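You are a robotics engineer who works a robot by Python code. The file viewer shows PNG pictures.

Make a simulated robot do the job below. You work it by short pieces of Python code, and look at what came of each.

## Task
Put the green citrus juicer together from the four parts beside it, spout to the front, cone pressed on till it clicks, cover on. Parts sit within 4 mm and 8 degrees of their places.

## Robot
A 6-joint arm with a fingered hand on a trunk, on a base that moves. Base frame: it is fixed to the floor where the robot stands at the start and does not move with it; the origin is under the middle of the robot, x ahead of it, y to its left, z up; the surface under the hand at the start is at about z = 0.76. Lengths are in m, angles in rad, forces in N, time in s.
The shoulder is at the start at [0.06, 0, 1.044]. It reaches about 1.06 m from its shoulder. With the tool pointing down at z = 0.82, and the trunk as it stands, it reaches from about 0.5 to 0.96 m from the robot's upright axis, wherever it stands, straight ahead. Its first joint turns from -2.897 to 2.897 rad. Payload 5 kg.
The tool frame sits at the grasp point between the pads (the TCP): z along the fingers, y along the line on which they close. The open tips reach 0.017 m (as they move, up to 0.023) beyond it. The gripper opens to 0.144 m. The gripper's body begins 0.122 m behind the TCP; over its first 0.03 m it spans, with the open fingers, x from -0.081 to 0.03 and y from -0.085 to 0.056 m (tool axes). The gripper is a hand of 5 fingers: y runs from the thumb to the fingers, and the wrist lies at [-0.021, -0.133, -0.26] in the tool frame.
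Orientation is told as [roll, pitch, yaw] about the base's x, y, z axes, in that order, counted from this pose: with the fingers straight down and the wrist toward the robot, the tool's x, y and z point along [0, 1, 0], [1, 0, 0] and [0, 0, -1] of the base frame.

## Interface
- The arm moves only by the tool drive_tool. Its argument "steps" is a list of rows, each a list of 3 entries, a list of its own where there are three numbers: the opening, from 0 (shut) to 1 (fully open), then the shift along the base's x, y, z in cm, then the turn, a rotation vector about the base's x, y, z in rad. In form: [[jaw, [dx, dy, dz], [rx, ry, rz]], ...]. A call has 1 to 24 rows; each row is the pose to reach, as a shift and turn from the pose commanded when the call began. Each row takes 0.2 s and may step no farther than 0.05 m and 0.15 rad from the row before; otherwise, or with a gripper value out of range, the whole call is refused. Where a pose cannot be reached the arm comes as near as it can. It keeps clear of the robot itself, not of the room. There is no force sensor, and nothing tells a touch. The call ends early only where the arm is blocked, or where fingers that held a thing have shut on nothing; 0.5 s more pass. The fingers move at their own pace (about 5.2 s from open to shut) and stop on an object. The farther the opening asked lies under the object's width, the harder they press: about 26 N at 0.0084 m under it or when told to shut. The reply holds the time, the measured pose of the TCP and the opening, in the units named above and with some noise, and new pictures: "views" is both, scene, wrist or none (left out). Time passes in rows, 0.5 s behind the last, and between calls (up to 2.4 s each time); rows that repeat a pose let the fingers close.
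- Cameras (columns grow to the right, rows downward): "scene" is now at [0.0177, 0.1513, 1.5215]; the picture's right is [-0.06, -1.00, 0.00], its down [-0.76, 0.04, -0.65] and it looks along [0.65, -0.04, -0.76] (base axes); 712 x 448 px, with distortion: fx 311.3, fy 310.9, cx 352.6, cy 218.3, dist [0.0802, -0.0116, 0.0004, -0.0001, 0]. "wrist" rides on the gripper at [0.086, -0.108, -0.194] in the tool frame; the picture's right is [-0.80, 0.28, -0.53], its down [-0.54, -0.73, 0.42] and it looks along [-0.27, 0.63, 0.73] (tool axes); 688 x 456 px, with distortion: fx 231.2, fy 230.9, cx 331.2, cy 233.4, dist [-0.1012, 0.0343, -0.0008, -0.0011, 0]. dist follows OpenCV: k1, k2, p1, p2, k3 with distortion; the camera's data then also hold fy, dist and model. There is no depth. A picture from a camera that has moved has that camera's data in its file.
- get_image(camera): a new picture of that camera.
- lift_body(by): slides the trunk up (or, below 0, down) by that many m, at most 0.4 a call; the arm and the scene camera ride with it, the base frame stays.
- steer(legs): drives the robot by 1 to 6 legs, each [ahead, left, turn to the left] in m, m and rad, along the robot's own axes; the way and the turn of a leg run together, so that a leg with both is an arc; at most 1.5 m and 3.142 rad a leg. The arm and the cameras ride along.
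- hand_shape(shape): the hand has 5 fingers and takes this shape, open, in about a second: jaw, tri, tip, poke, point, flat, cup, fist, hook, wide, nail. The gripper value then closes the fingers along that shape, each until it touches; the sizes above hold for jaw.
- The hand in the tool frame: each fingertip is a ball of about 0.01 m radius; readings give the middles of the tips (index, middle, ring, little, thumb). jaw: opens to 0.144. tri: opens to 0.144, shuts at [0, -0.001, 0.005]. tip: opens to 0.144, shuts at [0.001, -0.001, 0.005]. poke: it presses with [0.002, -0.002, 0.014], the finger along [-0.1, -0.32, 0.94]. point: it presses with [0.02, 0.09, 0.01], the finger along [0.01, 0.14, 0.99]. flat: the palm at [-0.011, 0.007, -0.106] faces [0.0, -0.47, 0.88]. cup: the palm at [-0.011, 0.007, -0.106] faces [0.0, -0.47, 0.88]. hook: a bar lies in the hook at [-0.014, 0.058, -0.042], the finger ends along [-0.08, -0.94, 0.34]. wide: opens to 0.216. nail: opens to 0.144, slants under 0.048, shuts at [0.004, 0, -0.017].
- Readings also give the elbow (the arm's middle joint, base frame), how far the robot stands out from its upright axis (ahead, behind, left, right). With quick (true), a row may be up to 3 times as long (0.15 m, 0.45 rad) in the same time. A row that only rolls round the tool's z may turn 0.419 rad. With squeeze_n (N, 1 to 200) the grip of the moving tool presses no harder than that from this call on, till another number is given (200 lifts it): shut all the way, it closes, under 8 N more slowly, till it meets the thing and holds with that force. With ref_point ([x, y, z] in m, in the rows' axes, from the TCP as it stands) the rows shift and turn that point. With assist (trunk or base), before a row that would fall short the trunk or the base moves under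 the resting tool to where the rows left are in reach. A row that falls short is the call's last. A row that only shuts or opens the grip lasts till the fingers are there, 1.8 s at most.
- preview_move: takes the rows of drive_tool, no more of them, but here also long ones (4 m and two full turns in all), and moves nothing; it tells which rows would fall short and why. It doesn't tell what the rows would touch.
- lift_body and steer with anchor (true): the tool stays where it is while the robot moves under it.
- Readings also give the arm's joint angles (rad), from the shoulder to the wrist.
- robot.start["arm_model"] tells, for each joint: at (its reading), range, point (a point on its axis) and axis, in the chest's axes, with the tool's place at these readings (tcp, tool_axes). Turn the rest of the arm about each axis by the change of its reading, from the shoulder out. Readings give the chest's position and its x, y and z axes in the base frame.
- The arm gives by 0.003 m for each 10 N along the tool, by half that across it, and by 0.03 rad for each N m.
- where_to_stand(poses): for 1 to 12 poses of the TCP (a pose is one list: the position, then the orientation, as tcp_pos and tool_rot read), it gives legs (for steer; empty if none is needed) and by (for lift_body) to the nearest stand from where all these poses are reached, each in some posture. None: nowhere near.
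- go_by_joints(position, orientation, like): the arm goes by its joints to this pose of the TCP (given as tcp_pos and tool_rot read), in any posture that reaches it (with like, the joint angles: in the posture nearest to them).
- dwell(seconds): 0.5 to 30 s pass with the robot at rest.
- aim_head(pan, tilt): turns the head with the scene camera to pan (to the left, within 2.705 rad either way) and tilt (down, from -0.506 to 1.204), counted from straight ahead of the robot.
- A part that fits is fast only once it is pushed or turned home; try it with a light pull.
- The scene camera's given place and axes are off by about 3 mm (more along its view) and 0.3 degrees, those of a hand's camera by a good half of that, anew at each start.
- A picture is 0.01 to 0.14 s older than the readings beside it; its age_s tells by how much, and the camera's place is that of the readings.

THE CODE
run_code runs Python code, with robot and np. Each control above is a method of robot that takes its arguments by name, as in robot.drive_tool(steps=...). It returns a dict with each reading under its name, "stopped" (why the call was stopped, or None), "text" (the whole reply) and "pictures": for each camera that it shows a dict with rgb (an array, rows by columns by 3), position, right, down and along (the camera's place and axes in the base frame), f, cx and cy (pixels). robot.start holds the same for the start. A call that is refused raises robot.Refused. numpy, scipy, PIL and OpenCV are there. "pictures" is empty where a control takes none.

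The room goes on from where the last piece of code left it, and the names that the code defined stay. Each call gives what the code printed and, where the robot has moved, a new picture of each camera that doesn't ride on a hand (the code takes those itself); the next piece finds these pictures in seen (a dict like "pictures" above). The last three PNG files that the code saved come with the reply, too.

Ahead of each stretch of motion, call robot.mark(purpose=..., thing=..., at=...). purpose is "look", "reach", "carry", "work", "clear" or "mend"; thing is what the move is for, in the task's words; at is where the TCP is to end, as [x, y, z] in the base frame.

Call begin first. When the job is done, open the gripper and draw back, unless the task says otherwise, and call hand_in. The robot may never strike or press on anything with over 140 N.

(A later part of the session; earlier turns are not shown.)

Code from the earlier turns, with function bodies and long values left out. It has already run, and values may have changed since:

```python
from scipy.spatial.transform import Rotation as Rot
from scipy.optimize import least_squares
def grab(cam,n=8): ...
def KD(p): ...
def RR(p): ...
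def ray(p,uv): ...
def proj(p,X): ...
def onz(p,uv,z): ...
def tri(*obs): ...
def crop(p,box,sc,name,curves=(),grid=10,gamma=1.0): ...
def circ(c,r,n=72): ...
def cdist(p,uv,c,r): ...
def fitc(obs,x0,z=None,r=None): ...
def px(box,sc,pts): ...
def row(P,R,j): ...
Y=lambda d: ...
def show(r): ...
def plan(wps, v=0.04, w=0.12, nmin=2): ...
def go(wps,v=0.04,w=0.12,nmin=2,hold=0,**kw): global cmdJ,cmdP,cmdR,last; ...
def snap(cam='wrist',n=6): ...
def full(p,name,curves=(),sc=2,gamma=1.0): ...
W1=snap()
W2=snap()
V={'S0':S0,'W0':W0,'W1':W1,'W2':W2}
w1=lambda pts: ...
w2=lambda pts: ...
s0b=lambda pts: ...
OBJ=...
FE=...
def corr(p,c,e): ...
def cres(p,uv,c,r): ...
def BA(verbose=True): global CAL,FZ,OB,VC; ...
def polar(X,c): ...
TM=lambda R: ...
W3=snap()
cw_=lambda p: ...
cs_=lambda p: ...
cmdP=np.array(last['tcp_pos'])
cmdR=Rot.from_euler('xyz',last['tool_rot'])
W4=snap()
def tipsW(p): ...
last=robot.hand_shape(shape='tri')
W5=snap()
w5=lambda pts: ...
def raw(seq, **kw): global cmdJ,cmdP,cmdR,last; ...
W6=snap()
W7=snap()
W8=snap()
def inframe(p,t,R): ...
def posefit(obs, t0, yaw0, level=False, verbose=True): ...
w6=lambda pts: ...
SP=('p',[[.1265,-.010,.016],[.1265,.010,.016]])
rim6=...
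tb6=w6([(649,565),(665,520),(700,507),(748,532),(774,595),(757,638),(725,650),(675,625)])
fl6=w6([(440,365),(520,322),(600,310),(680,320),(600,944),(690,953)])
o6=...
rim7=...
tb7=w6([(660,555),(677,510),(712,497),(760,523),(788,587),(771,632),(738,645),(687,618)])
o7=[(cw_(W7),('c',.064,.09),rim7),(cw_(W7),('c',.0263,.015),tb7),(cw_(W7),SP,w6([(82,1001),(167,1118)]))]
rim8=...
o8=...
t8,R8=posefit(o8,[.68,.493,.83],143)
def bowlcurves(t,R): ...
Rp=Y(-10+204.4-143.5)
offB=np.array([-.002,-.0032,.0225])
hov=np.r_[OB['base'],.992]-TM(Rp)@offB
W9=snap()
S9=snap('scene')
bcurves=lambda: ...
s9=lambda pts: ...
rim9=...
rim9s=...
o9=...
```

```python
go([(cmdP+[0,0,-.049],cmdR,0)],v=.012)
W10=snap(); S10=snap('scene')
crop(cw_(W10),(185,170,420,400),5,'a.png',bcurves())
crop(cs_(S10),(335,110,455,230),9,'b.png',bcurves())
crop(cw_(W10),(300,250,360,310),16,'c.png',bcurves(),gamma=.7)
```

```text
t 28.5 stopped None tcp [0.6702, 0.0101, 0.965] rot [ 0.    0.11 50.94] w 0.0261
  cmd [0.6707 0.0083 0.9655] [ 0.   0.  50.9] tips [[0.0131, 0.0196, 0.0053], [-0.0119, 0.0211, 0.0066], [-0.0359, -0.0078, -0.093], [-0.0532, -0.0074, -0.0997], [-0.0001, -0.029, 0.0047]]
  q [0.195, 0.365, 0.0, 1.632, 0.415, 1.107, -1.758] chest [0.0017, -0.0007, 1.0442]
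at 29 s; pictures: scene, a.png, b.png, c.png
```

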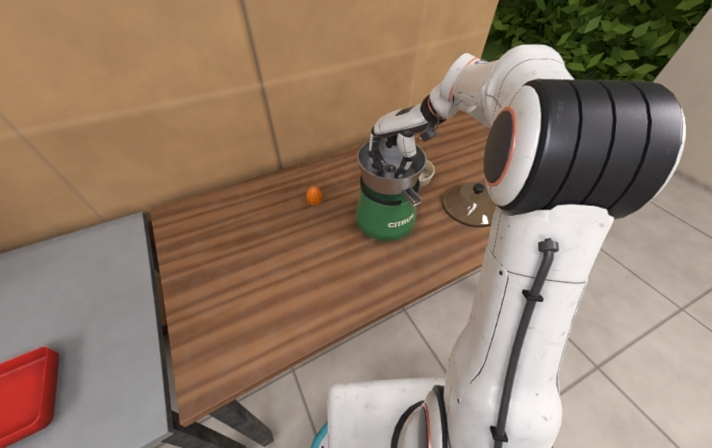

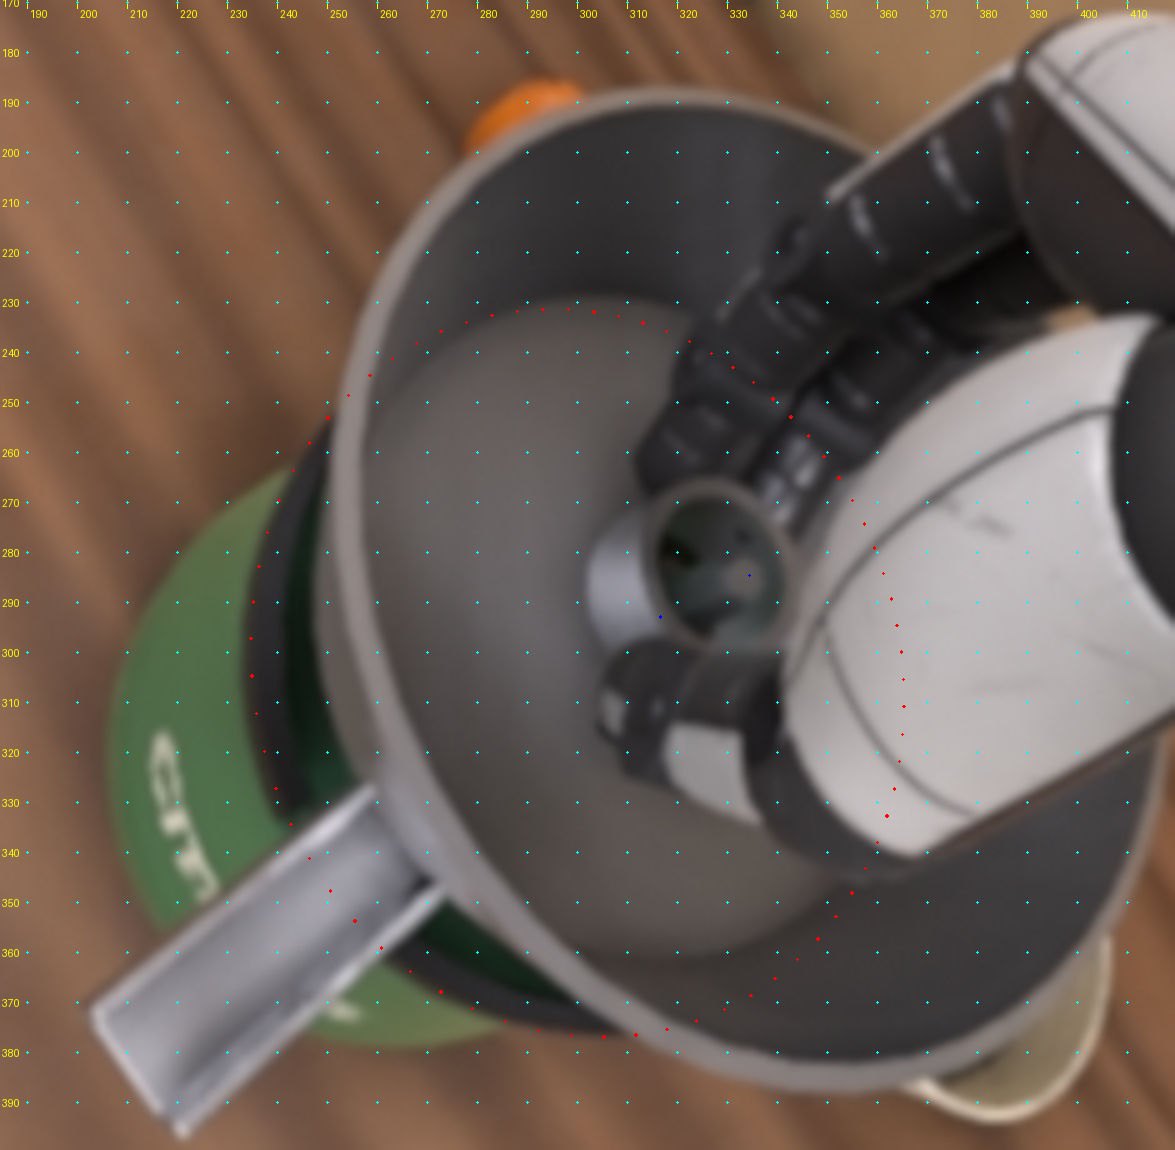

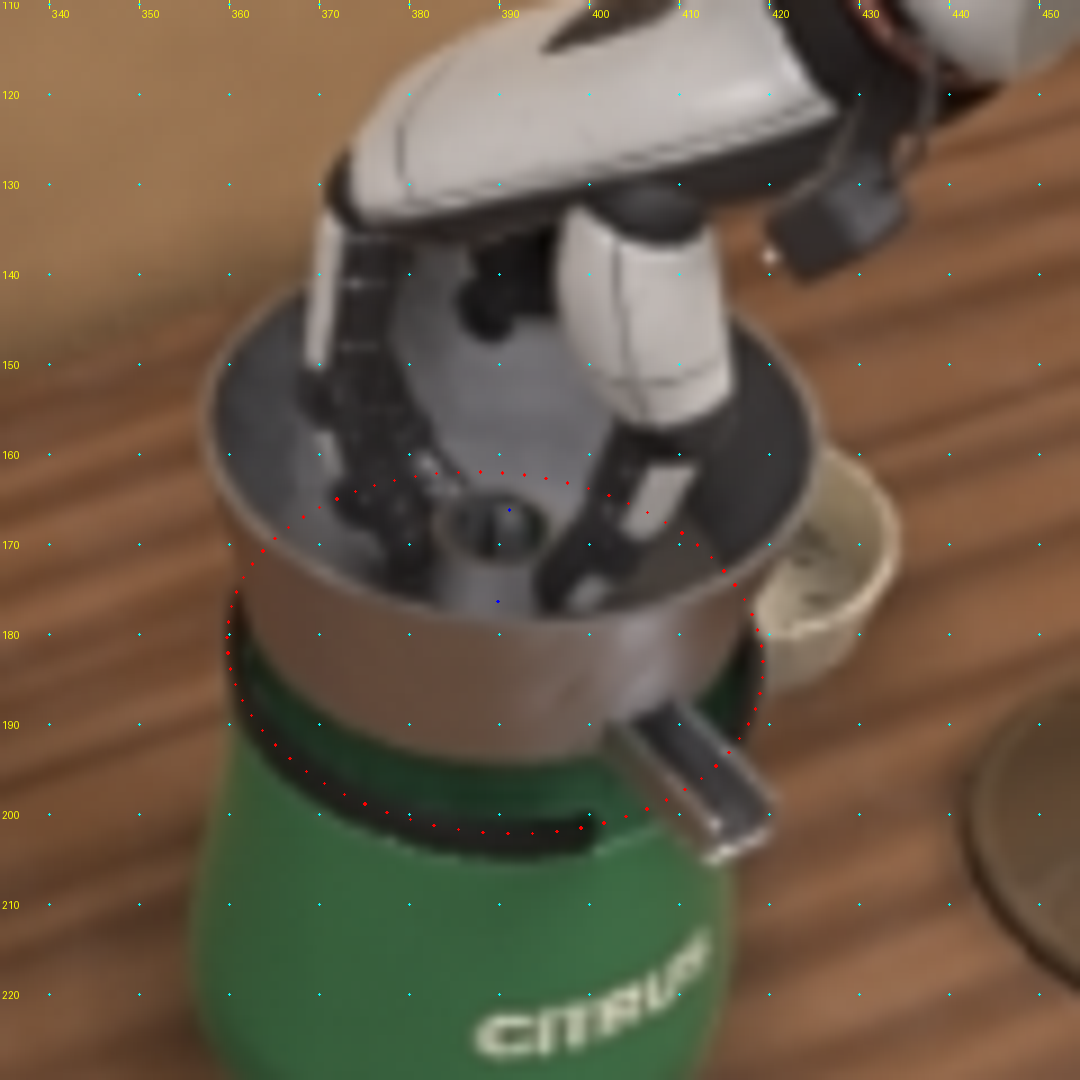

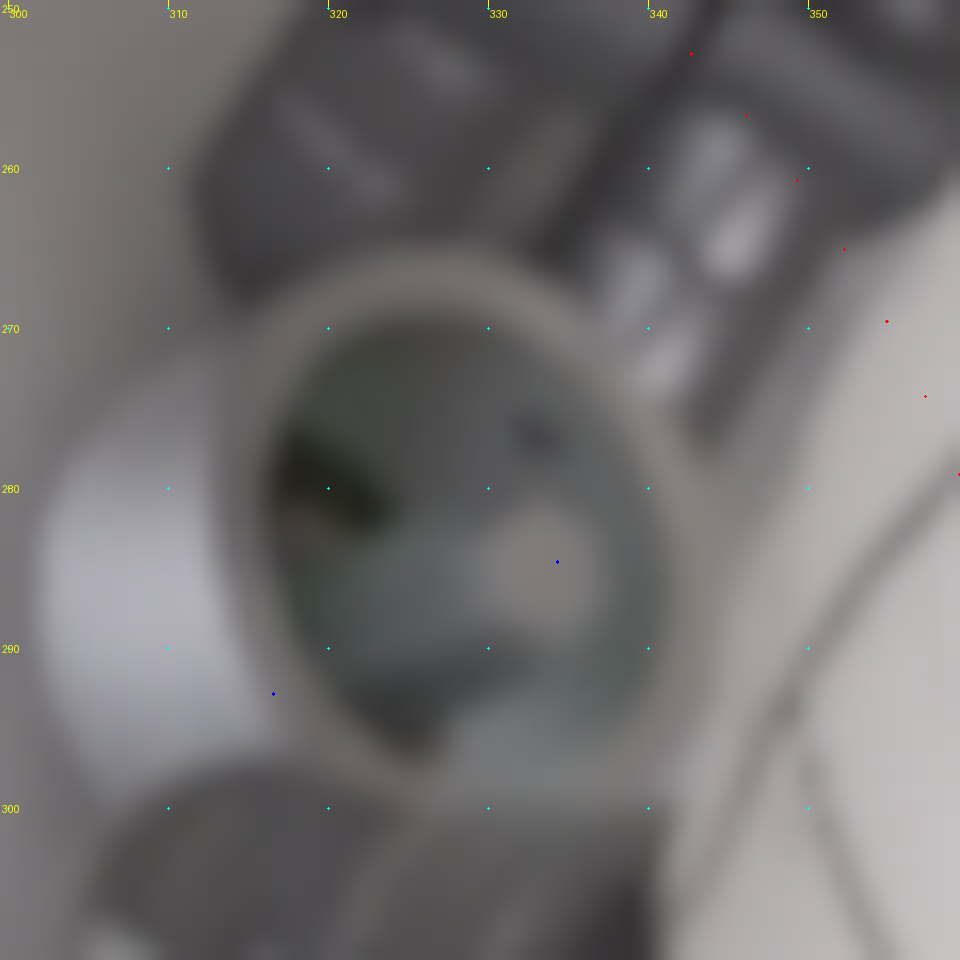

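```python
V['W10']=W10; V['S10']=S10
FE['shaft'][3]['W10']=[(333.3,285.4)]
FE['brim'][3]['W10']=w6([(322,420),(285,480),(255,560),(242,660),(252,750),(272,812),(400,972),(480,1012),(550,1032),(610,1036)])
FE['brim'][3]['S10']=s9([(233,605),(227,640),(762,660)])
OBJ['b10']=[.67,.005]
rim10s=s9([(198,410),(220,348),(285,295),(760,335),(808,390),(821,445),(790,535),(700,595),(540,620),(360,590),(245,515)])
FE['rim10']=['b10',1.007,.09,{'W10':rim9,'S10':rim10s}]
FE['tube10']=['b10',.97,.015,{'W10':px((300,250),16,[(262,500),(310,365),(430,310),(570,375),(675,600),(320,700)]),'S10':s9([(446,525),(544,531),(495,493),(495,563)])}]
BA()
```

```text
S [1.2 0.5 4.8 3.3 4.8 1.6]
W [ 0.3  0.4 -2.6 -1.2  2.6 -2.2]
shaft [0.6698 0.0038] [0.9759] sd [1.  0.8 2. ] {'S0': 0.21, 'W0': 0.12, 'W1': 0.11, 'W10': 0.37}
collar [0.6698 0.0038] [0.9398] sd [1.  0.8 2.2] {'S0': 0.12, 'W0': 0.29, 'W1': 0.3}
brim [0.6698 0.0038] [0.923 0.083] sd [1.  0.8 2.2 0.4] {'S0': 0.23, 'W0': 0.35, 'W1': 0.61, 'W9': 0.46, 'S9': 0.23, 'W10': 0.57, 'S10': 0.22}
rim [0.6787 0.4945] [0.8248 0.09  ] sd [0.9 1.  1.9 0.3] {'S0': 0.29, 'W0': 0.27, 'W2': 0.37}
tube [0.6787 0.4945] [0.7871 0.0153] sd [0.9 1.  1.9 0.2] {'S0': 0.19, 'W0': 0.42, 'W2': 0.11}
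srim [ 0.8666 -0.1248] [0.7999 0.0698] sd [2.4 1.2 3.1 0.5] {'S0': 0.31, 'W0': 0.31, 'W1': 0.23}
shole [ 0.8666 -0.1248] [0.7678] sd [2.4 1.2 3.5] {'W0': 0.12, 'W1': 0.1}
knob [ 0.7125 -0.2877] [0.8416] sd [2.  1.7 3.1] {'S0': 0.15, 'W0': 0.24}
crim [ 0.7125 -0.2877] [0.7643 0.098 ] sd [2.  1.7 3.3 0.5] {'S0': 0.25, 'W0': 0.43, 'W1': 0.37}
ctop [0.7608 0.2268] [0.8221] sd [3.  1.8 3.7] {'S0': 0.35, 'W0': 0.26}
sp1 [0.5835 0.5783] [0.7767] sd [1.1 1.2 2.4] {'S0': 0.09, 'W2': 0.03}
sp2 [0.5714 0.5623] [0.7763] sd [1.1 1.2 2.5] {'S0': 0.45, 'W2': 0.13}
rim9 [0.6695 0.0042] [1.0587 0.0888] sd [1.3 0.8 2.  0.6] {'W9': 0.59, 'S9': 0.38}
tube9 [0.6695 0.0042] [1.0198 0.019 ] sd [1.3 0.8 2.2 0.2] {'W9': 0.2, 'S9': 0.44}
rim10 [0.6695 0.0066] [1.0102 0.0888] sd [1.3 0.8 2.1 0.6] {'W10': 0.63, 'S10': 0.39}
tube10 [0.6695 0.0066] [0.9702 0.0154] sd [1.3 0.8 2.2 0.2] {'W10': 0.21, 'S10': 0.28}
at 29 s; pictures: none, as the robot has not moved
```

```python
go([([.6709,.0061,.964],cmdR,0),([.6709,.0061,.9325],cmdR,0)],v=.005)
W11=snap(); S11=snap('scene')
crop(cw_(W11),(185,170,420,400),5,'a.png',bcurves())
crop(cs_(S11),(335,110,455,230),9,'b.png',bcurves())
```

```text
t 30.4 stopped None tcp [0.6721, 0.0067, 0.9322] rot [ 0.    0.11 50.94] w 0.0259
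  cmd [0.6709 0.0061 0.9325] [ 0.   0.  50.9] tips [[0.0131, 0.0196, 0.0053], [-0.0119, 0.0211, 0.0066], [-0.0359, -0.0078, -0.093], [-0.0532, -0.0074, -0.0997], [-0.0001, -0.029, 0.0047]]
  q [0.199, 0.4, 0.0, 1.665, 0.469, 1.047, -1.801] chest [0.0016, -0.0009, 1.0443]
at 30 s; pictures: scene, a.png, b.png
```

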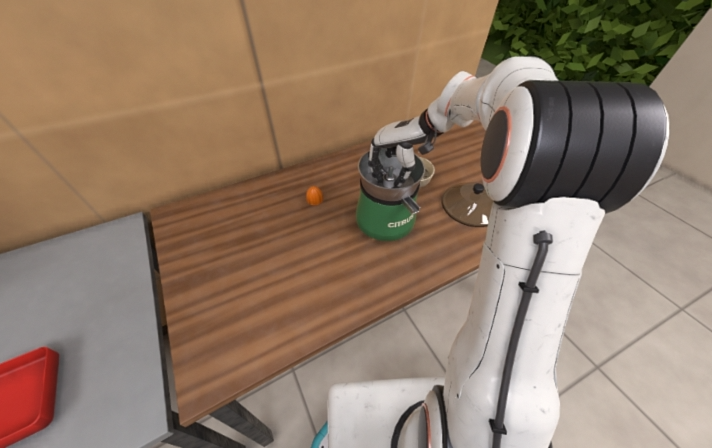

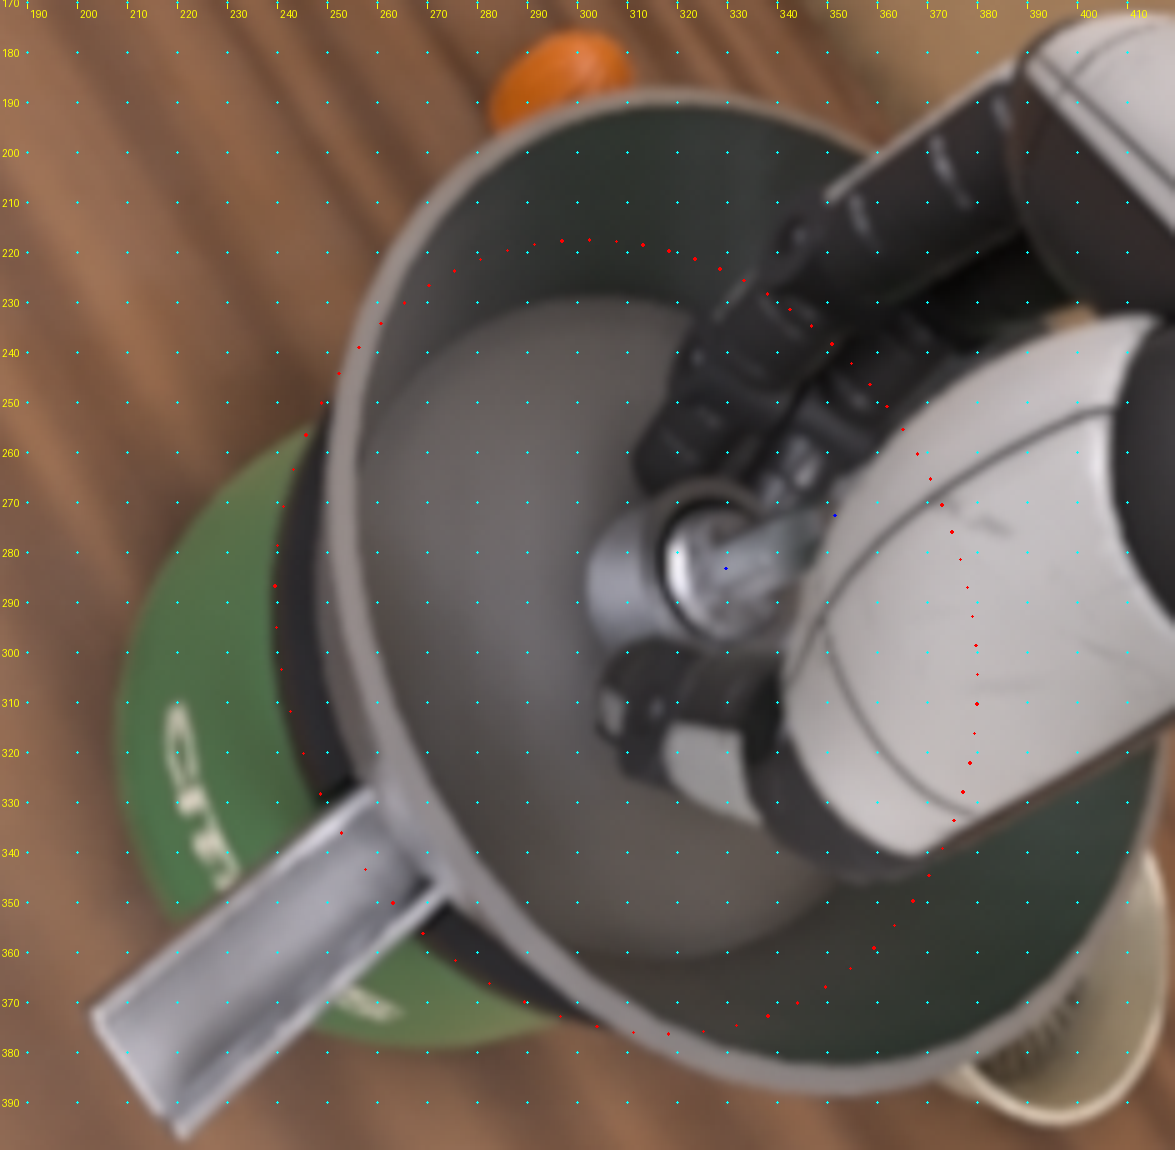

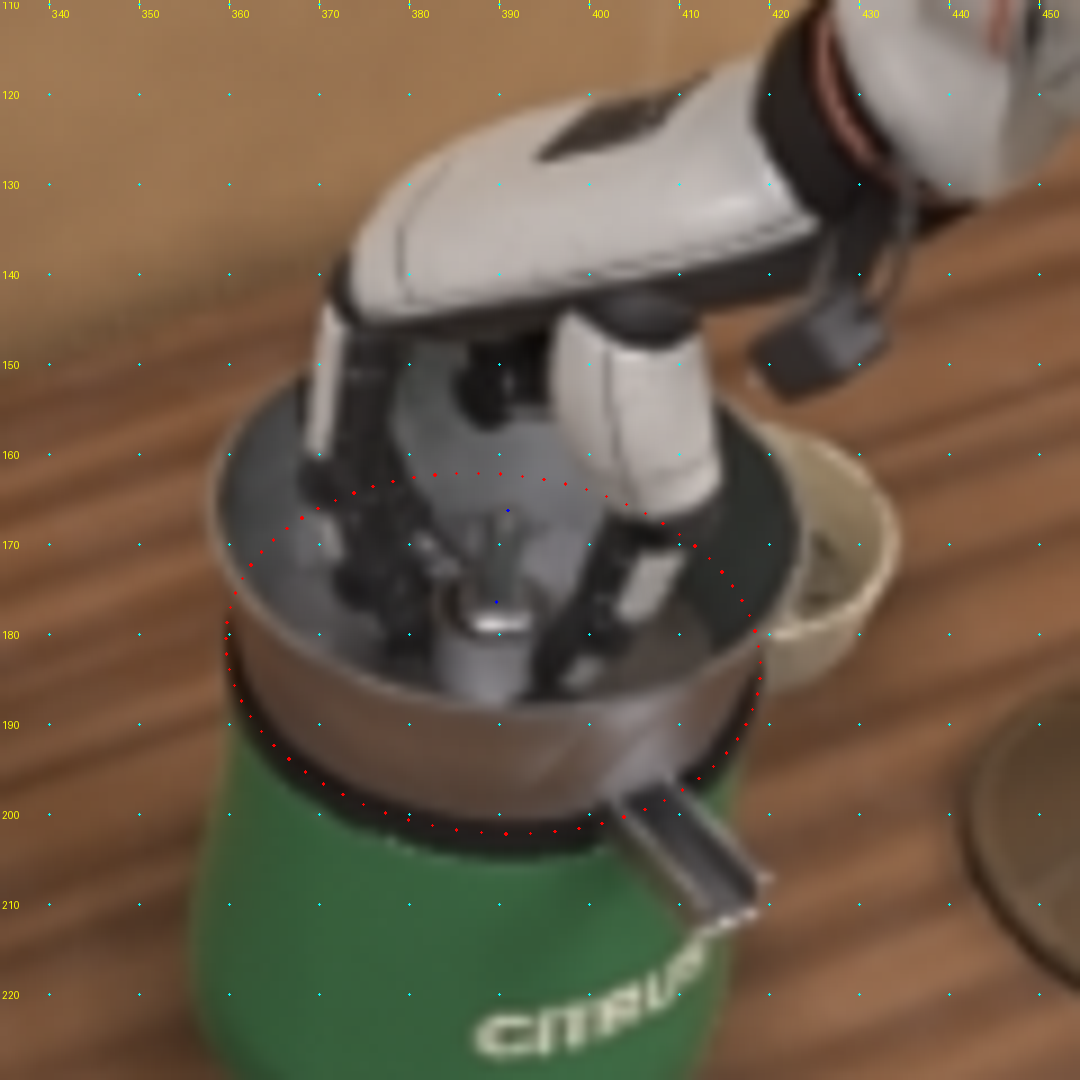

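```python
YP=lambda y,p:Rot.from_euler('xyz',[0,p,y],degrees=True)
u_=lambda a:np.array([np.cos(np.radians(a)),np.sin(np.radians(a)),0])
for yw in (51,65,80):
    Rs=YP(yw,10); gs_=np.r_[OB['str'],.795]+.067*u_(yw); pl=np.r_[OB['base'],.98]+.067*u_(yw)
    r=robot.preview_move(steps=[row(cmdP+[0,0,.09],cmdR,0),row(gs_+[-.08,0,.2],Rs,0),row(gs_+[0,0,.06],Rs,0),row(gs_,Rs,0),row(gs_+[0,0,.25],Rs,0),row(pl+[0,0,.06],Rs,0),row(pl,Rs,0)])
    cam=gs_+TM(Rs)@[.086,-.108,-.194]
    print(yw,r['text'].split('\n')[0],'cam',np.round(cam,3),np.linalg.norm(cam[:2]-OB['base']),'y axis',np.round(TM(Rs)[:,1],2))
```

```text
51 would fall short: row 2, 3, 4, 5, 6 (row 2: the arm is stretched; short by 0.011 m and 0.017 rad; another posture of the arm reaches the last pose; with assist the robot looks for a place from which the rows are in reach) cam [ 0.796 -0.075  1.005] 0.1490242827874302 y axis [ 0.62  0.77 -0.17]
65 would fall short: row 2, 3, 4, 5, 6 (row 2: the arm is stretched; short by 0.016 m and 0.035 rad; another posture of the arm reaches the last pose; with assist the robot looks for a place from which the rows are in reach) cam [ 0.786 -0.094  1.005] 0.15185328642259918 y axis [ 0.42  0.89 -0.17]
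80 would fall short: row 2, 3, 4, 5, 6 (row 2: the arm is stretched; short by 0.018 m and 0.07 rad; another posture of the arm reaches the last pose; with assist the robot looks for a place from which the rows are in reach) cam [ 0.781 -0.115  1.005] 0.16303757373450217 y axis [ 0.17  0.97 -0.17]
at 30 s; pictures: scene
```

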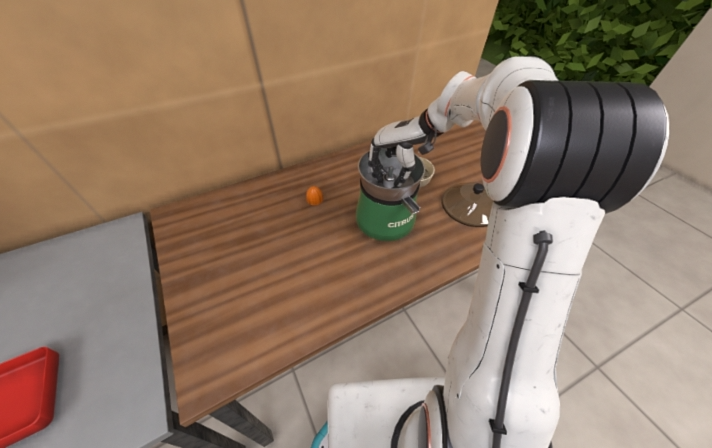

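```python
AM=robot.start['arm_model']; q0=np.array(AM['at']); AP=np.array(AM['point']); AX=np.array(AM['axis']); RG=np.array(AM['range'])
def fk(q,ch=(0.001,0,1.044),pts=False):
    R=np.eye(3); t=np.zeros(3); P=[]
    for i in range(7):
        P.append(R@AP[i]+t+ch)
        if i==2: continue
        Ri=Rot.from_rotvec(AX[i]/np.linalg.norm(AX[i])*(q[i]-q0[i])).as_matrix()
        t=t+R@(AP[i]-Ri@AP[i]); R=R@Ri
    out=(R@np.array(AM['tcp'])+t+ch, R@np.array(AM['tool_axes']).T)
    return out+(np.array(P),) if pts else out
I6=[0,1,3,4,5,6]
def ik(P,R,q,dz=0):
    ch=np.array([.001,0,1.044+dz]); q=np.array(q,float)
    def f(x):
        q[I6]=x; p,M=fk(q,ch); return np.r_[p-P,.3*Rot.from_matrix(M@TM(R).T).as_rotvec()]
    s=least_squares(f,np.clip(q[I6],RG[I6,0]+1e-3,RG[I6,1]-1e-3),bounds=(RG[I6,0],RG[I6,1])); q[I6]=s.x
    return q,np.linalg.norm(s.fun)
print(fk(last['joint angles'])[0],last['tcp_pos'])
for yw in (-110,-90,-70,-50,-30,0,30,51,70,90,110):
    Rs=YP(yw,10); gs_=np.r_[OB['str'],.795]+.067*u_(yw); out=[]
    for dz in (0,.1):
      for off in ([0,0,0],[0,0,.05],[-.02,0,.22]):
        q,e=ik(gs_+off,Rs,[.1,.8,0,1,yw/100,1,-yw/50-.3],dz); out.append((round(q[3],2),round(e,3)))
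    print(yw,out,np.round(q,2))
```

```text
[0.6710796  0.00694046 0.93426855] [0.6721, 0.0067, 0.9322]
-110 [(np.float64(0.21), np.float64(0.022)), (np.float64(0.21), np.float64(0.025)), (np.float64(0.21), np.float64(0.036)), (np.float64(0.21), np.float64(0.024)), (np.float64(0.21), np.float64(0.022)), (np.float64(0.21), np.float64(0.018))] [ 0.13  1.27  0.    0.21 -1.2   2.13  1.  ]
-90 [(np.float64(0.21), np.float64(0.017)), (np.float64(0.21), np.float64(0.02)), (np.float64(0.21), np.float64(0.031)), (np.float64(0.21), np.float64(0.019)), (np.float64(0.21), np.float64(0.017)), (np.float64(0.21), np.float64(0.013))] [ 0.14  1.27  0.    0.21 -1.08  1.91  0.8 ]
-70 [(np.float64(0.21), np.float64(0.014)), (np.float64(0.21), np.float64(0.017)), (np.float64(0.21), np.float64(0.028)), (np.float64(0.21), np.float64(0.016)), (np.float64(0.21), np.float64(0.014)), (np.float64(0.21), np.float64(0.01))] [ 0.15  1.27  0.    0.21 -0.93  1.7   0.56]
-50 [(np.float64(0.21), np.float64(0.014)), (np.float64(0.21), np.float64(0.016)), (np.float64(0.21), np.float64(0.028)), (np.float64(0.21), np.float64(0.016)), (np.float64(0.21), np.float64(0.014)), (np.float64(0.21), np.float64(0.01))] [ 0.16  1.27  0.    0.21 -0.76  1.53  0.29]
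-30 [(np.float64(0.21), np.float64(0.016)), (np.float64(0.21), np.float64(0.019)), (np.float64(0.21), np.float64(0.03)), (np.float64(0.21), np.float64(0.018)), (np.float64(0.21), np.float64(0.016)), (np.float64(0.21), np.float64(0.012))] [ 0.17  1.27  0.    0.21 -0.57  1.42 -0.03]
0 [(np.float64(0.21), np.float64(0.024)), (np.float64(0.21), np.float64(0.026)), (np.float64(0.21), np.float64(0.037)), (np.float64(0.21), np.float64(0.026)), (np.float64(0.21), np.float64(0.024)), (np.float64(0.21), np.float64(0.019))] [ 0.19  1.27  0.    0.21 -0.3   1.37 -0.59]
30 [(np.float64(0.21), np.float64(0.034)), (np.float64(0.21), np.float64(0.036)), (np.float64(0.21), np.float64(0.047)), (np.float64(0.21), np.float64(0.036)), (np.float64(0.21), np.float64(0.034)), (np.float64(0.21), np.float64(0.029))] [ 0.19  1.27  0.    0.21 -0.11  1.47 -1.17]
51 [(np.float64(0.21), np.float64(0.041)), (np.float64(0.21), np.float64(0.043)), (np.float64(0.21), np.float64(0.054)), (np.float64(0.21), np.float64(0.043)), (np.float64(0.21), np.float64(0.041)), (np.float64(0.21), np.float64(0.036))] [ 0.19  1.27  0.    0.21 -0.06  1.62 -1.58]
70 [(np.float64(0.21), np.float64(0.047)), (np.float64(0.21), np.float64(0.049)), (np.float64(0.21), np.float64(0.06)), (np.float64(0.21), np.float64(0.049)), (np.float64(0.21), np.float64(0.046)), (np.float64(0.21), np.float64(0.042))] [ 0.19  1.27  0.    0.21 -0.09  1.79 -1.96]
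90 [(np.float64(0.21), np.float64(0.052)), (np.float64(0.21), np.float64(0.054)), (np.float64(0.21), np.float64(0.065)), (np.float64(0.21), np.float64(0.053)), (np.float64(0.21), np.float64(0.051)), (np.float64(0.21), np.float64(0.047))] [ 0.18  1.27  0.    0.21 -0.19  2.   -2.37]
110 [(np.float64(0.21), np.float64(0.055)), (np.float64(0.21), np.float64(0.057)), (np.float64(0.21), np.float64(0.069)), (np.float64(0.21), np.float64(0.056)), (np.float64(0.21), np.float64(0.054)), (np.float64(0.21), np.float64(0.051))] [ 0.17  1.27  0.    0.21 -0.36  2.22 -2.81]
at 30 s; pictures: none, as the robot has not moved
```

```python
robot.mark(purpose='clear',thing='juice bowl with the spout',at=[.671,.006,1.02])
raw([(cmdP,cmdR,.38)])
yw=51; Rs=YP(yw,-17)
hv=np.r_[OB['str'],.845]-.067*u_(yw)
p0=cmdP.copy()
go([(p0+[0,0,.085],cmdR,.38)],v=.03)
W12=snap(); S12=snap('scene')
robot.mark(purpose='reach',thing='strainer',at=[float(hv[0]),float(hv[1]),.797])
go([([.73,-.08,1.025],YP(yw,-6),.33),([.81,-.165,.94],YP(yw,-15),.28),(hv,Rs,.25)],v=.035)
W13=snap(); S13=snap('scene')
scv=[circ(np.r_[OB['str'],FZ['srim'][0]],FZ['srim'][1]),[np.r_[OB['str'],FZ['shole'][0]]]]
crop(cw_(W13),(220,170,390,340),6,'a.png',scv)
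crop(cs_(S13),(335,110,455,230),9,'b.png',[circ(np.r_[OB['base'],.977],.089)])
crop(cw_(W12),(185,190,400,420),5,'c.png',[circ(np.r_[OB['base'],.977],.089)])
```

```text
t 32.1 stopped None tcp [0.6705, 0.0068, 0.9326] rot [ 0.    0.11 50.94] w 0.0544
  cmd [0.6709 0.0061 0.9325] [ 0.   0.  50.9] tips [[0.0128, 0.0373, 0.0058], [-0.0125, 0.0376, 0.0043], [-0.0358, -0.0087, -0.0809], [-0.0525, -0.0111, -0.0905], [0.0, -0.0392, 0.0038]]
  q [0.199, 0.401, 0.0, 1.665, 0.471, 1.047, -1.803] chest [0.0014, -0.0008, 1.0442]
t 33.4 stopped None tcp [0.6709, 0.0068, 1.0179] rot [ 0.    0.11 50.94] w 0.0537
  cmd [0.6709 0.0061 1.0175] [ 0.   0.  50.9] tips [[0.0128, 0.0373, 0.0058], [-0.0122, 0.0367, 0.0058], [-0.0359, -0.0097, -0.0791], [-0.0526, -0.0119, -0.088], [0.0, -0.0392, 0.0038]]
  q [0.201, 0.325, 0.0, 1.553, 0.33, 1.222, -1.709] chest [0.0016, -0.0007, 1.0442]
t 36.3 stopped None tcp [0.8253, -0.1771, 0.8452] rot [  0.34 -16.96  51.17] w 0.038
  cmd [ 0.8244 -0.1769  0.845 ] [  0. -17.  51.] tips [[0.0121, 0.0283, 0.0056], [-0.012, 0.0279, 0.0052], [-0.0352, -0.0092, -0.0775], [-0.0526, -0.0119, -0.088], [-0.0001, -0.0296, 0.0041]]
  q [0.49, 1.154, 0.0, 0.749, 0.583, 1.461, -2.161] chest [0.0009, -0.0013, 1.044]
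at 36 s; pictures: scene, a.png, b.png, c.png
```

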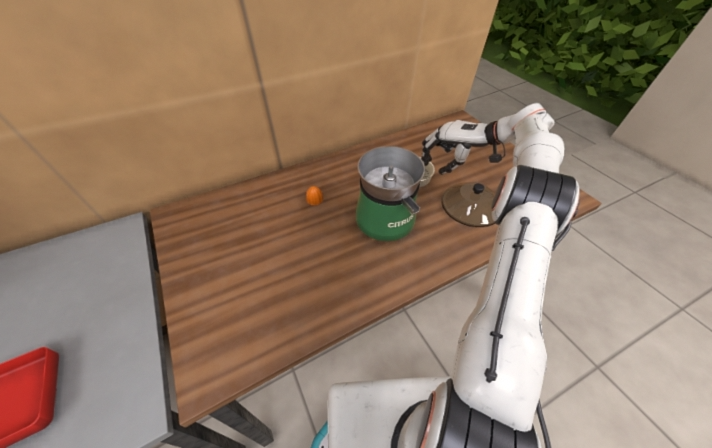

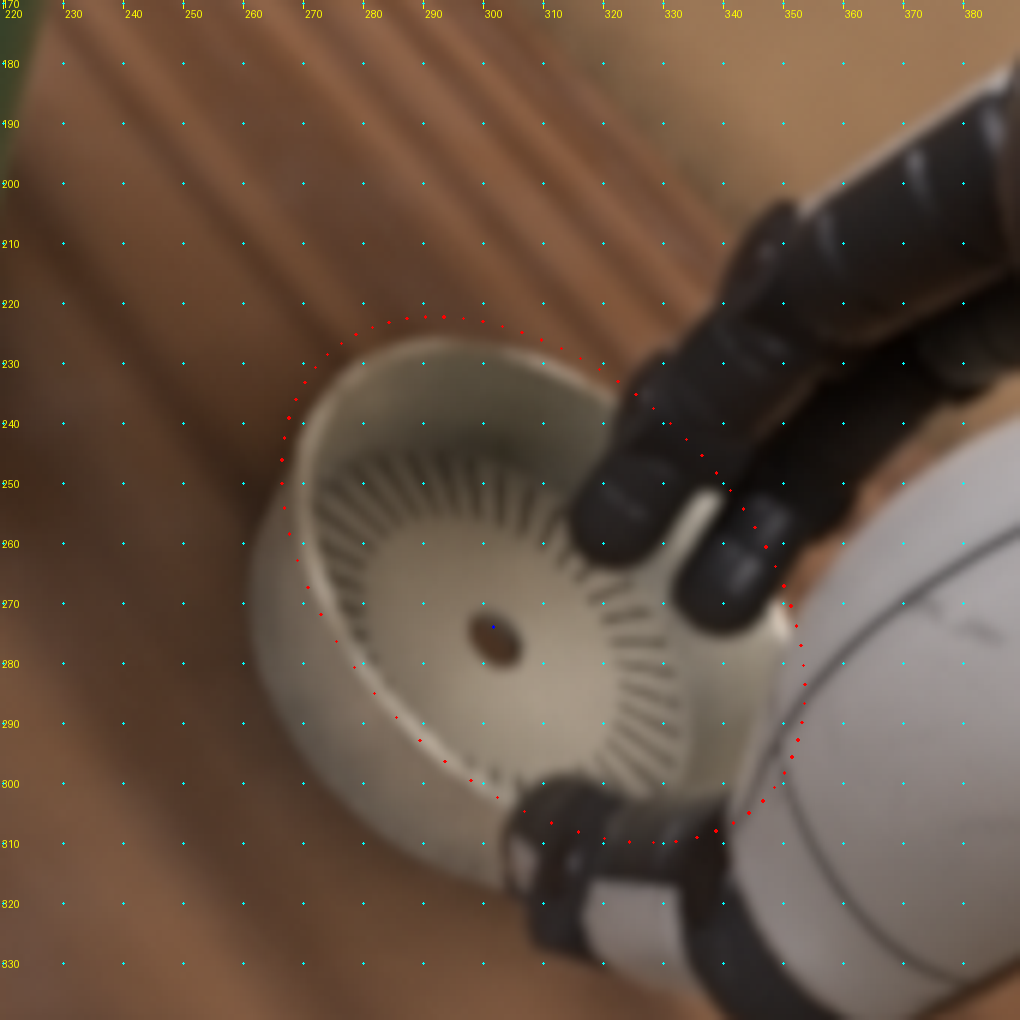

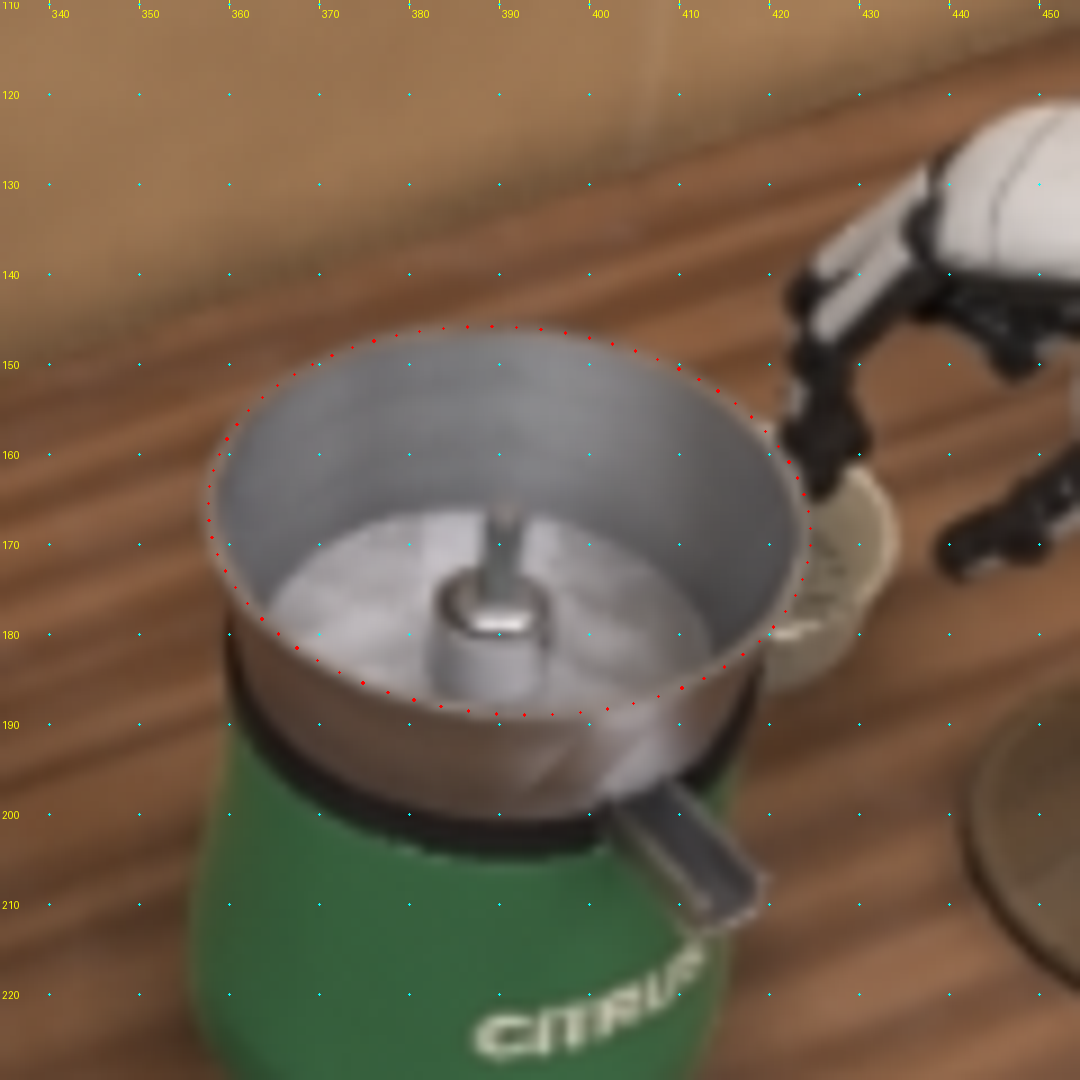

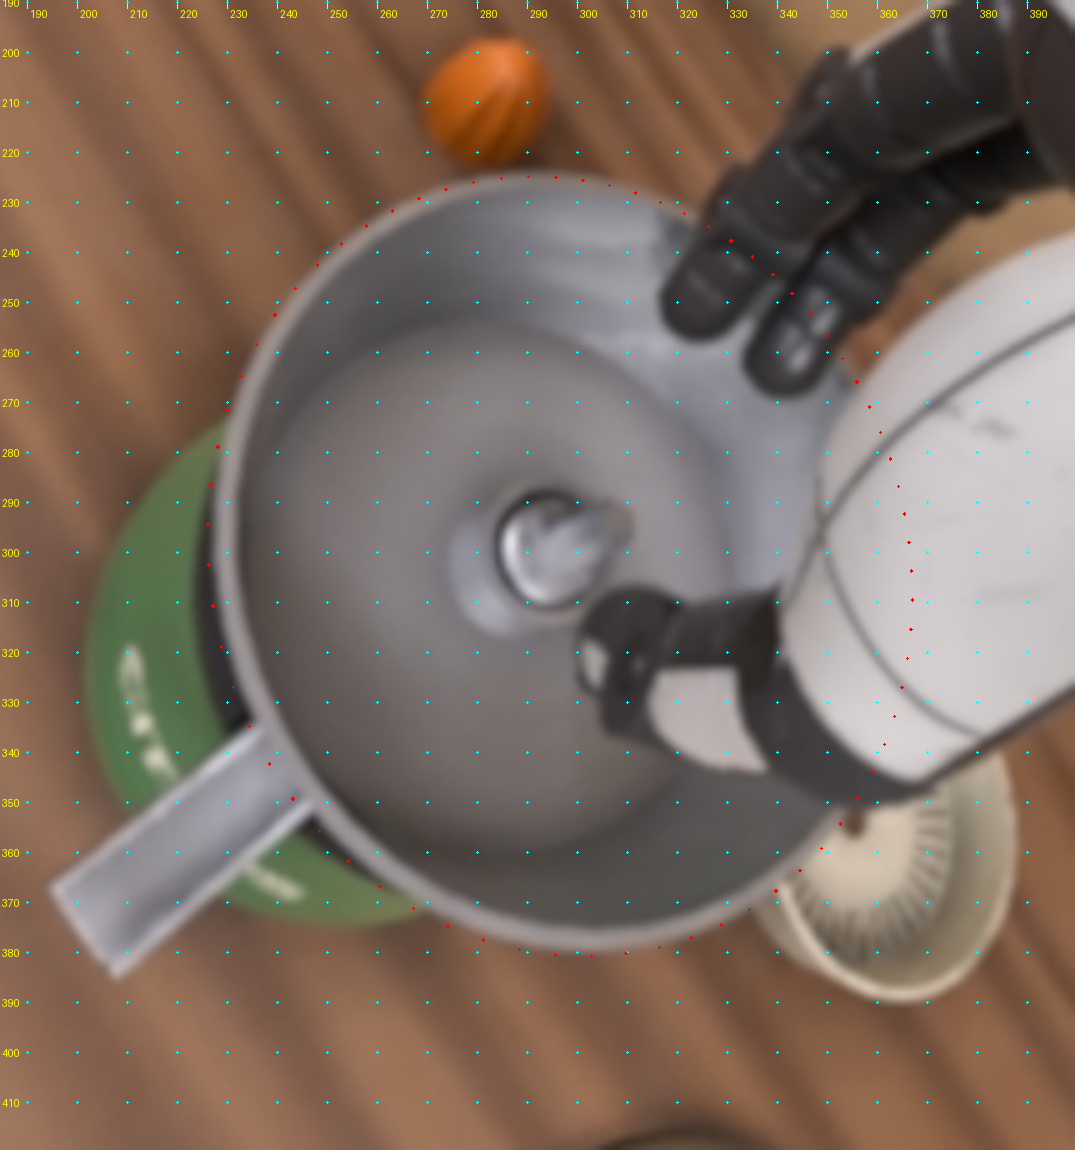

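```python
V['W12']=W12; V['W13']=W13; V['S13']=S13
w13=lambda pts:px((220,170),6,pts)
FE['srim'][3]['W13']=w13([(295,480),(305,410),(360,358),(440,337),(530,350),(600,388),(310,580),(360,680),(430,760),(490,800),(787,620)])
FE['srim'][3]['W12']=w5([(1003,770),(1017,850),(1000,935),(955,987),(900,1001),(845,985)])
FE['shole'][3]['W13']=w13([(495,639)])
FE['sbot']=['str',.762,.06,{'W13':w13([(250,600),(262,690),(310,775),(400,850),(490,888)]),'W0':px((180,130),9,[(1070,673),(990,652)]),'S0':px((345,145),11,[(840,463),(900,440)])}]
FE['shaft'][3]['W12']=w5([(614,522)])
FE['collar'][3]['W12']=w5([(551,550)])
FE['ctop'][3]['W12']=w5([(505,47)])
OBJ['b12']=[.67,.004]
FE['rim12']=['b12',.977,.089,{'W12':w5([(213,520),(232,395),(290,285),(400,200),(540,171),(660,195),(235,680),(340,850),(450,925),(590,952),(720,922),(800,865)]),'S13':s9([(207,505),(230,435),(310,365),(480,325),(650,355),(770,432),(810,540),(780,625),(690,688),(530,715),(370,686),(255,612)])}]
BA()
print('inner',polar(onz(VC['W13'],w13([(312,480),(440,350),(372,672),(530,362)]),FZ['srim'][0]),OB['str']))
print('hole',polar(onz(VC['W13'],w13([(468,630),(523,650),(487,611),(505,668)]),FZ['shole'][0]),OB['str']))
print('floor',polar(onz(VC['W13'],w13([(420,445),(520,465),(690,730),(340,468)]),FZ['shole'][0]),OB['str']))
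```

```text
S [ 1.1 -0.1  5.   2.6  4.4  2.1]
W [ 0.2  0.2 -2.6 -1.4  2.1 -2.6]
shaft [0.6704 0.004 ] [0.9748] sd [0.9 0.7 1.7] {'S0': 0.2, 'W0': 0.07, 'W1': 0.13, 'W10': 0.37, 'W12': 0.28}
collar [0.6704 0.004 ] [0.9389] sd [0.9 0.7 1.8] {'S0': 0.13, 'W0': 0.25, 'W1': 0.37, 'W12': 0.12}
brim [0.6704 0.004 ] [0.9216 0.0834] sd [0.9 0.7 1.8 0.4] {'S0': 0.22, 'W0': 0.34, 'W1': 0.61, 'W9': 0.46, 'S9': 0.27, 'W10': 0.56, 'S10': 0.26}
rim [0.6786 0.4948] [0.8246 0.09  ] sd [0.9 1.  1.6 0.3] {'S0': 0.28, 'W0': 0.26, 'W2': 0.37}
tube [0.6786 0.4948] [0.7869 0.0153] sd [0.9 1.  1.7 0.2] {'S0': 0.19, 'W0': 0.43, 'W2': 0.11}
srim [ 0.8702 -0.1256] [0.7954 0.0696] sd [1.3 0.9 1.7 0.3] {'S0': 0.26, 'W0': 0.41, 'W1': 0.42, 'W13': 0.43, 'W12': 0.5}
shole [ 0.8702 -0.1256] [0.763] sd [1.3 0.9 1.9] {'W0': 0.26, 'W1': 0.03, 'W13': 0.25}
knob [ 0.7136 -0.2882] [0.8396] sd [1.9 1.5 2.7] {'S0': 0.15, 'W0': 0.22}
crim [ 0.7136 -0.2882] [0.762  0.0983] sd [1.9 1.5 2.9 0.5] {'S0': 0.24, 'W0': 0.44, 'W1': 0.39}
ctop [0.7592 0.2272] [0.8247] sd [2.1 1.5 3.1] {'S0': 0.07, 'W0': 0.75, 'W12': 0.7}
sp1 [0.5834 0.5786] [0.7768] sd [1.  1.1 2.3] {'S0': 0.1, 'W2': 0.03}
sp2 [0.5713 0.5626] [0.7765] sd [1.  1.1 2.5] {'S0': 0.47, 'W2': 0.13}
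rim9 [0.6697 0.0044] [1.0586 0.0888] sd [1.2 0.8 1.8 0.6] {'W9': 0.59, 'S9': 0.39}
tube9 [0.6697 0.0044] [1.0196 0.019 ] sd [1.2 0.8 2.  0.2] {'W9': 0.19, 'S9': 0.45}
rim10 [0.6697 0.0068] [1.0099 0.0889] sd [1.3 0.7 1.9 0.6] {'W10': 0.63, 'S10': 0.41}
tube10 [0.6697 0.0068] [0.9699 0.0154] sd [1.3 0.7 2.  0.2] {'W10': 0.21, 'S10': 0.28}
sbot [ 0.8702 -0.1256] [0.7546 0.0601] sd [1.3 0.9 2.7 1.4] {'W13': 0.29, 'W0': 0.19, 'S0': 0.32}
rim12 [0.6701 0.0046] [0.9772 0.0893] sd [1.3 0.8 2.2 0.6] {'W12': 0.41, 'S13': 0.14}
inner [[64.9, 158.7], [64.8, 99.7], [66.0, 199.1], [65.3, 74.3]]
hole [[8.0, 154.5], [7.6, 335.0], [8.4, 84.7], [7.6, 263.8]]
floor [[59.2, 89.1], [62.8, 58.7], [58.9, 328.5], [57.4, 117.5]]
at 36 s; pictures: none, as the robot has not moved
```

```python
Rs=YP(yw,-16)
pin=np.r_[OB['str'],.7885]-.066*u_(yw)
gS=pin-TM(Rs)@[0,-.001,.005]
robot.mark(purpose='reach',thing='strainer',at=gS.tolist())
go([(gS+[0,0,.025],Rs,.22),(gS,Rs,.17)],v=.015)
W14=snap()
raw([(gS,Rs,0),(gS,Rs,0)],squeeze_n=20)
W15=snap()
scv=[circ(np.r_[OB['str'],FZ['srim'][0]],FZ['srim'][1]),[np.r_[OB['str'],FZ['shole'][0]]]]
crop(cw_(W14),(240,170,390,330),7,'a.png',scv+[tipsW(W14)])
crop(cw_(W15),(240,170,390,330),7,'b.png',scv+[tipsW(W15)])
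```

```text
t 37.8 stopped None tcp [0.829, -0.1766, 0.7941] rot [  0.17 -16.1   51.11] w 0.0236
  cmd [ 0.8284 -0.1772  0.7936] [ -0. -16.  51.] tips [[0.0116, 0.0222, 0.0056], [-0.0133, 0.022, 0.0047], [-0.0355, -0.0099, -0.0788], [-0.0526, -0.0119, -0.088], [0.0002, -0.0224, 0.0044]]
  q [0.483, 1.241, 0.0, 0.705, 0.595, 1.421, -2.175] chest [0.0009, -0.0013, 1.0439]
t 39.5 stopped None tcp [0.829, -0.1766, 0.7942] rot [  0.29 -16.04  50.99] w 0.0
  cmd [ 0.8284 -0.1772  0.7936] [ -0. -16.  51.] tips [[0.0117, 0.0084, 0.0055], [-0.0129, 0.0091, 0.006], [-0.0356, -0.0103, -0.0849], [-0.0508, -0.0115, -0.0943], [-0.0003, -0.0096, 0.0049]]
  q [0.483, 1.241, 0.0, 0.705, 0.593, 1.421, -2.173] chest [0.0009, -0.0013, 1.0439]
at 39 s; pictures: scene, a.png, b.png
```

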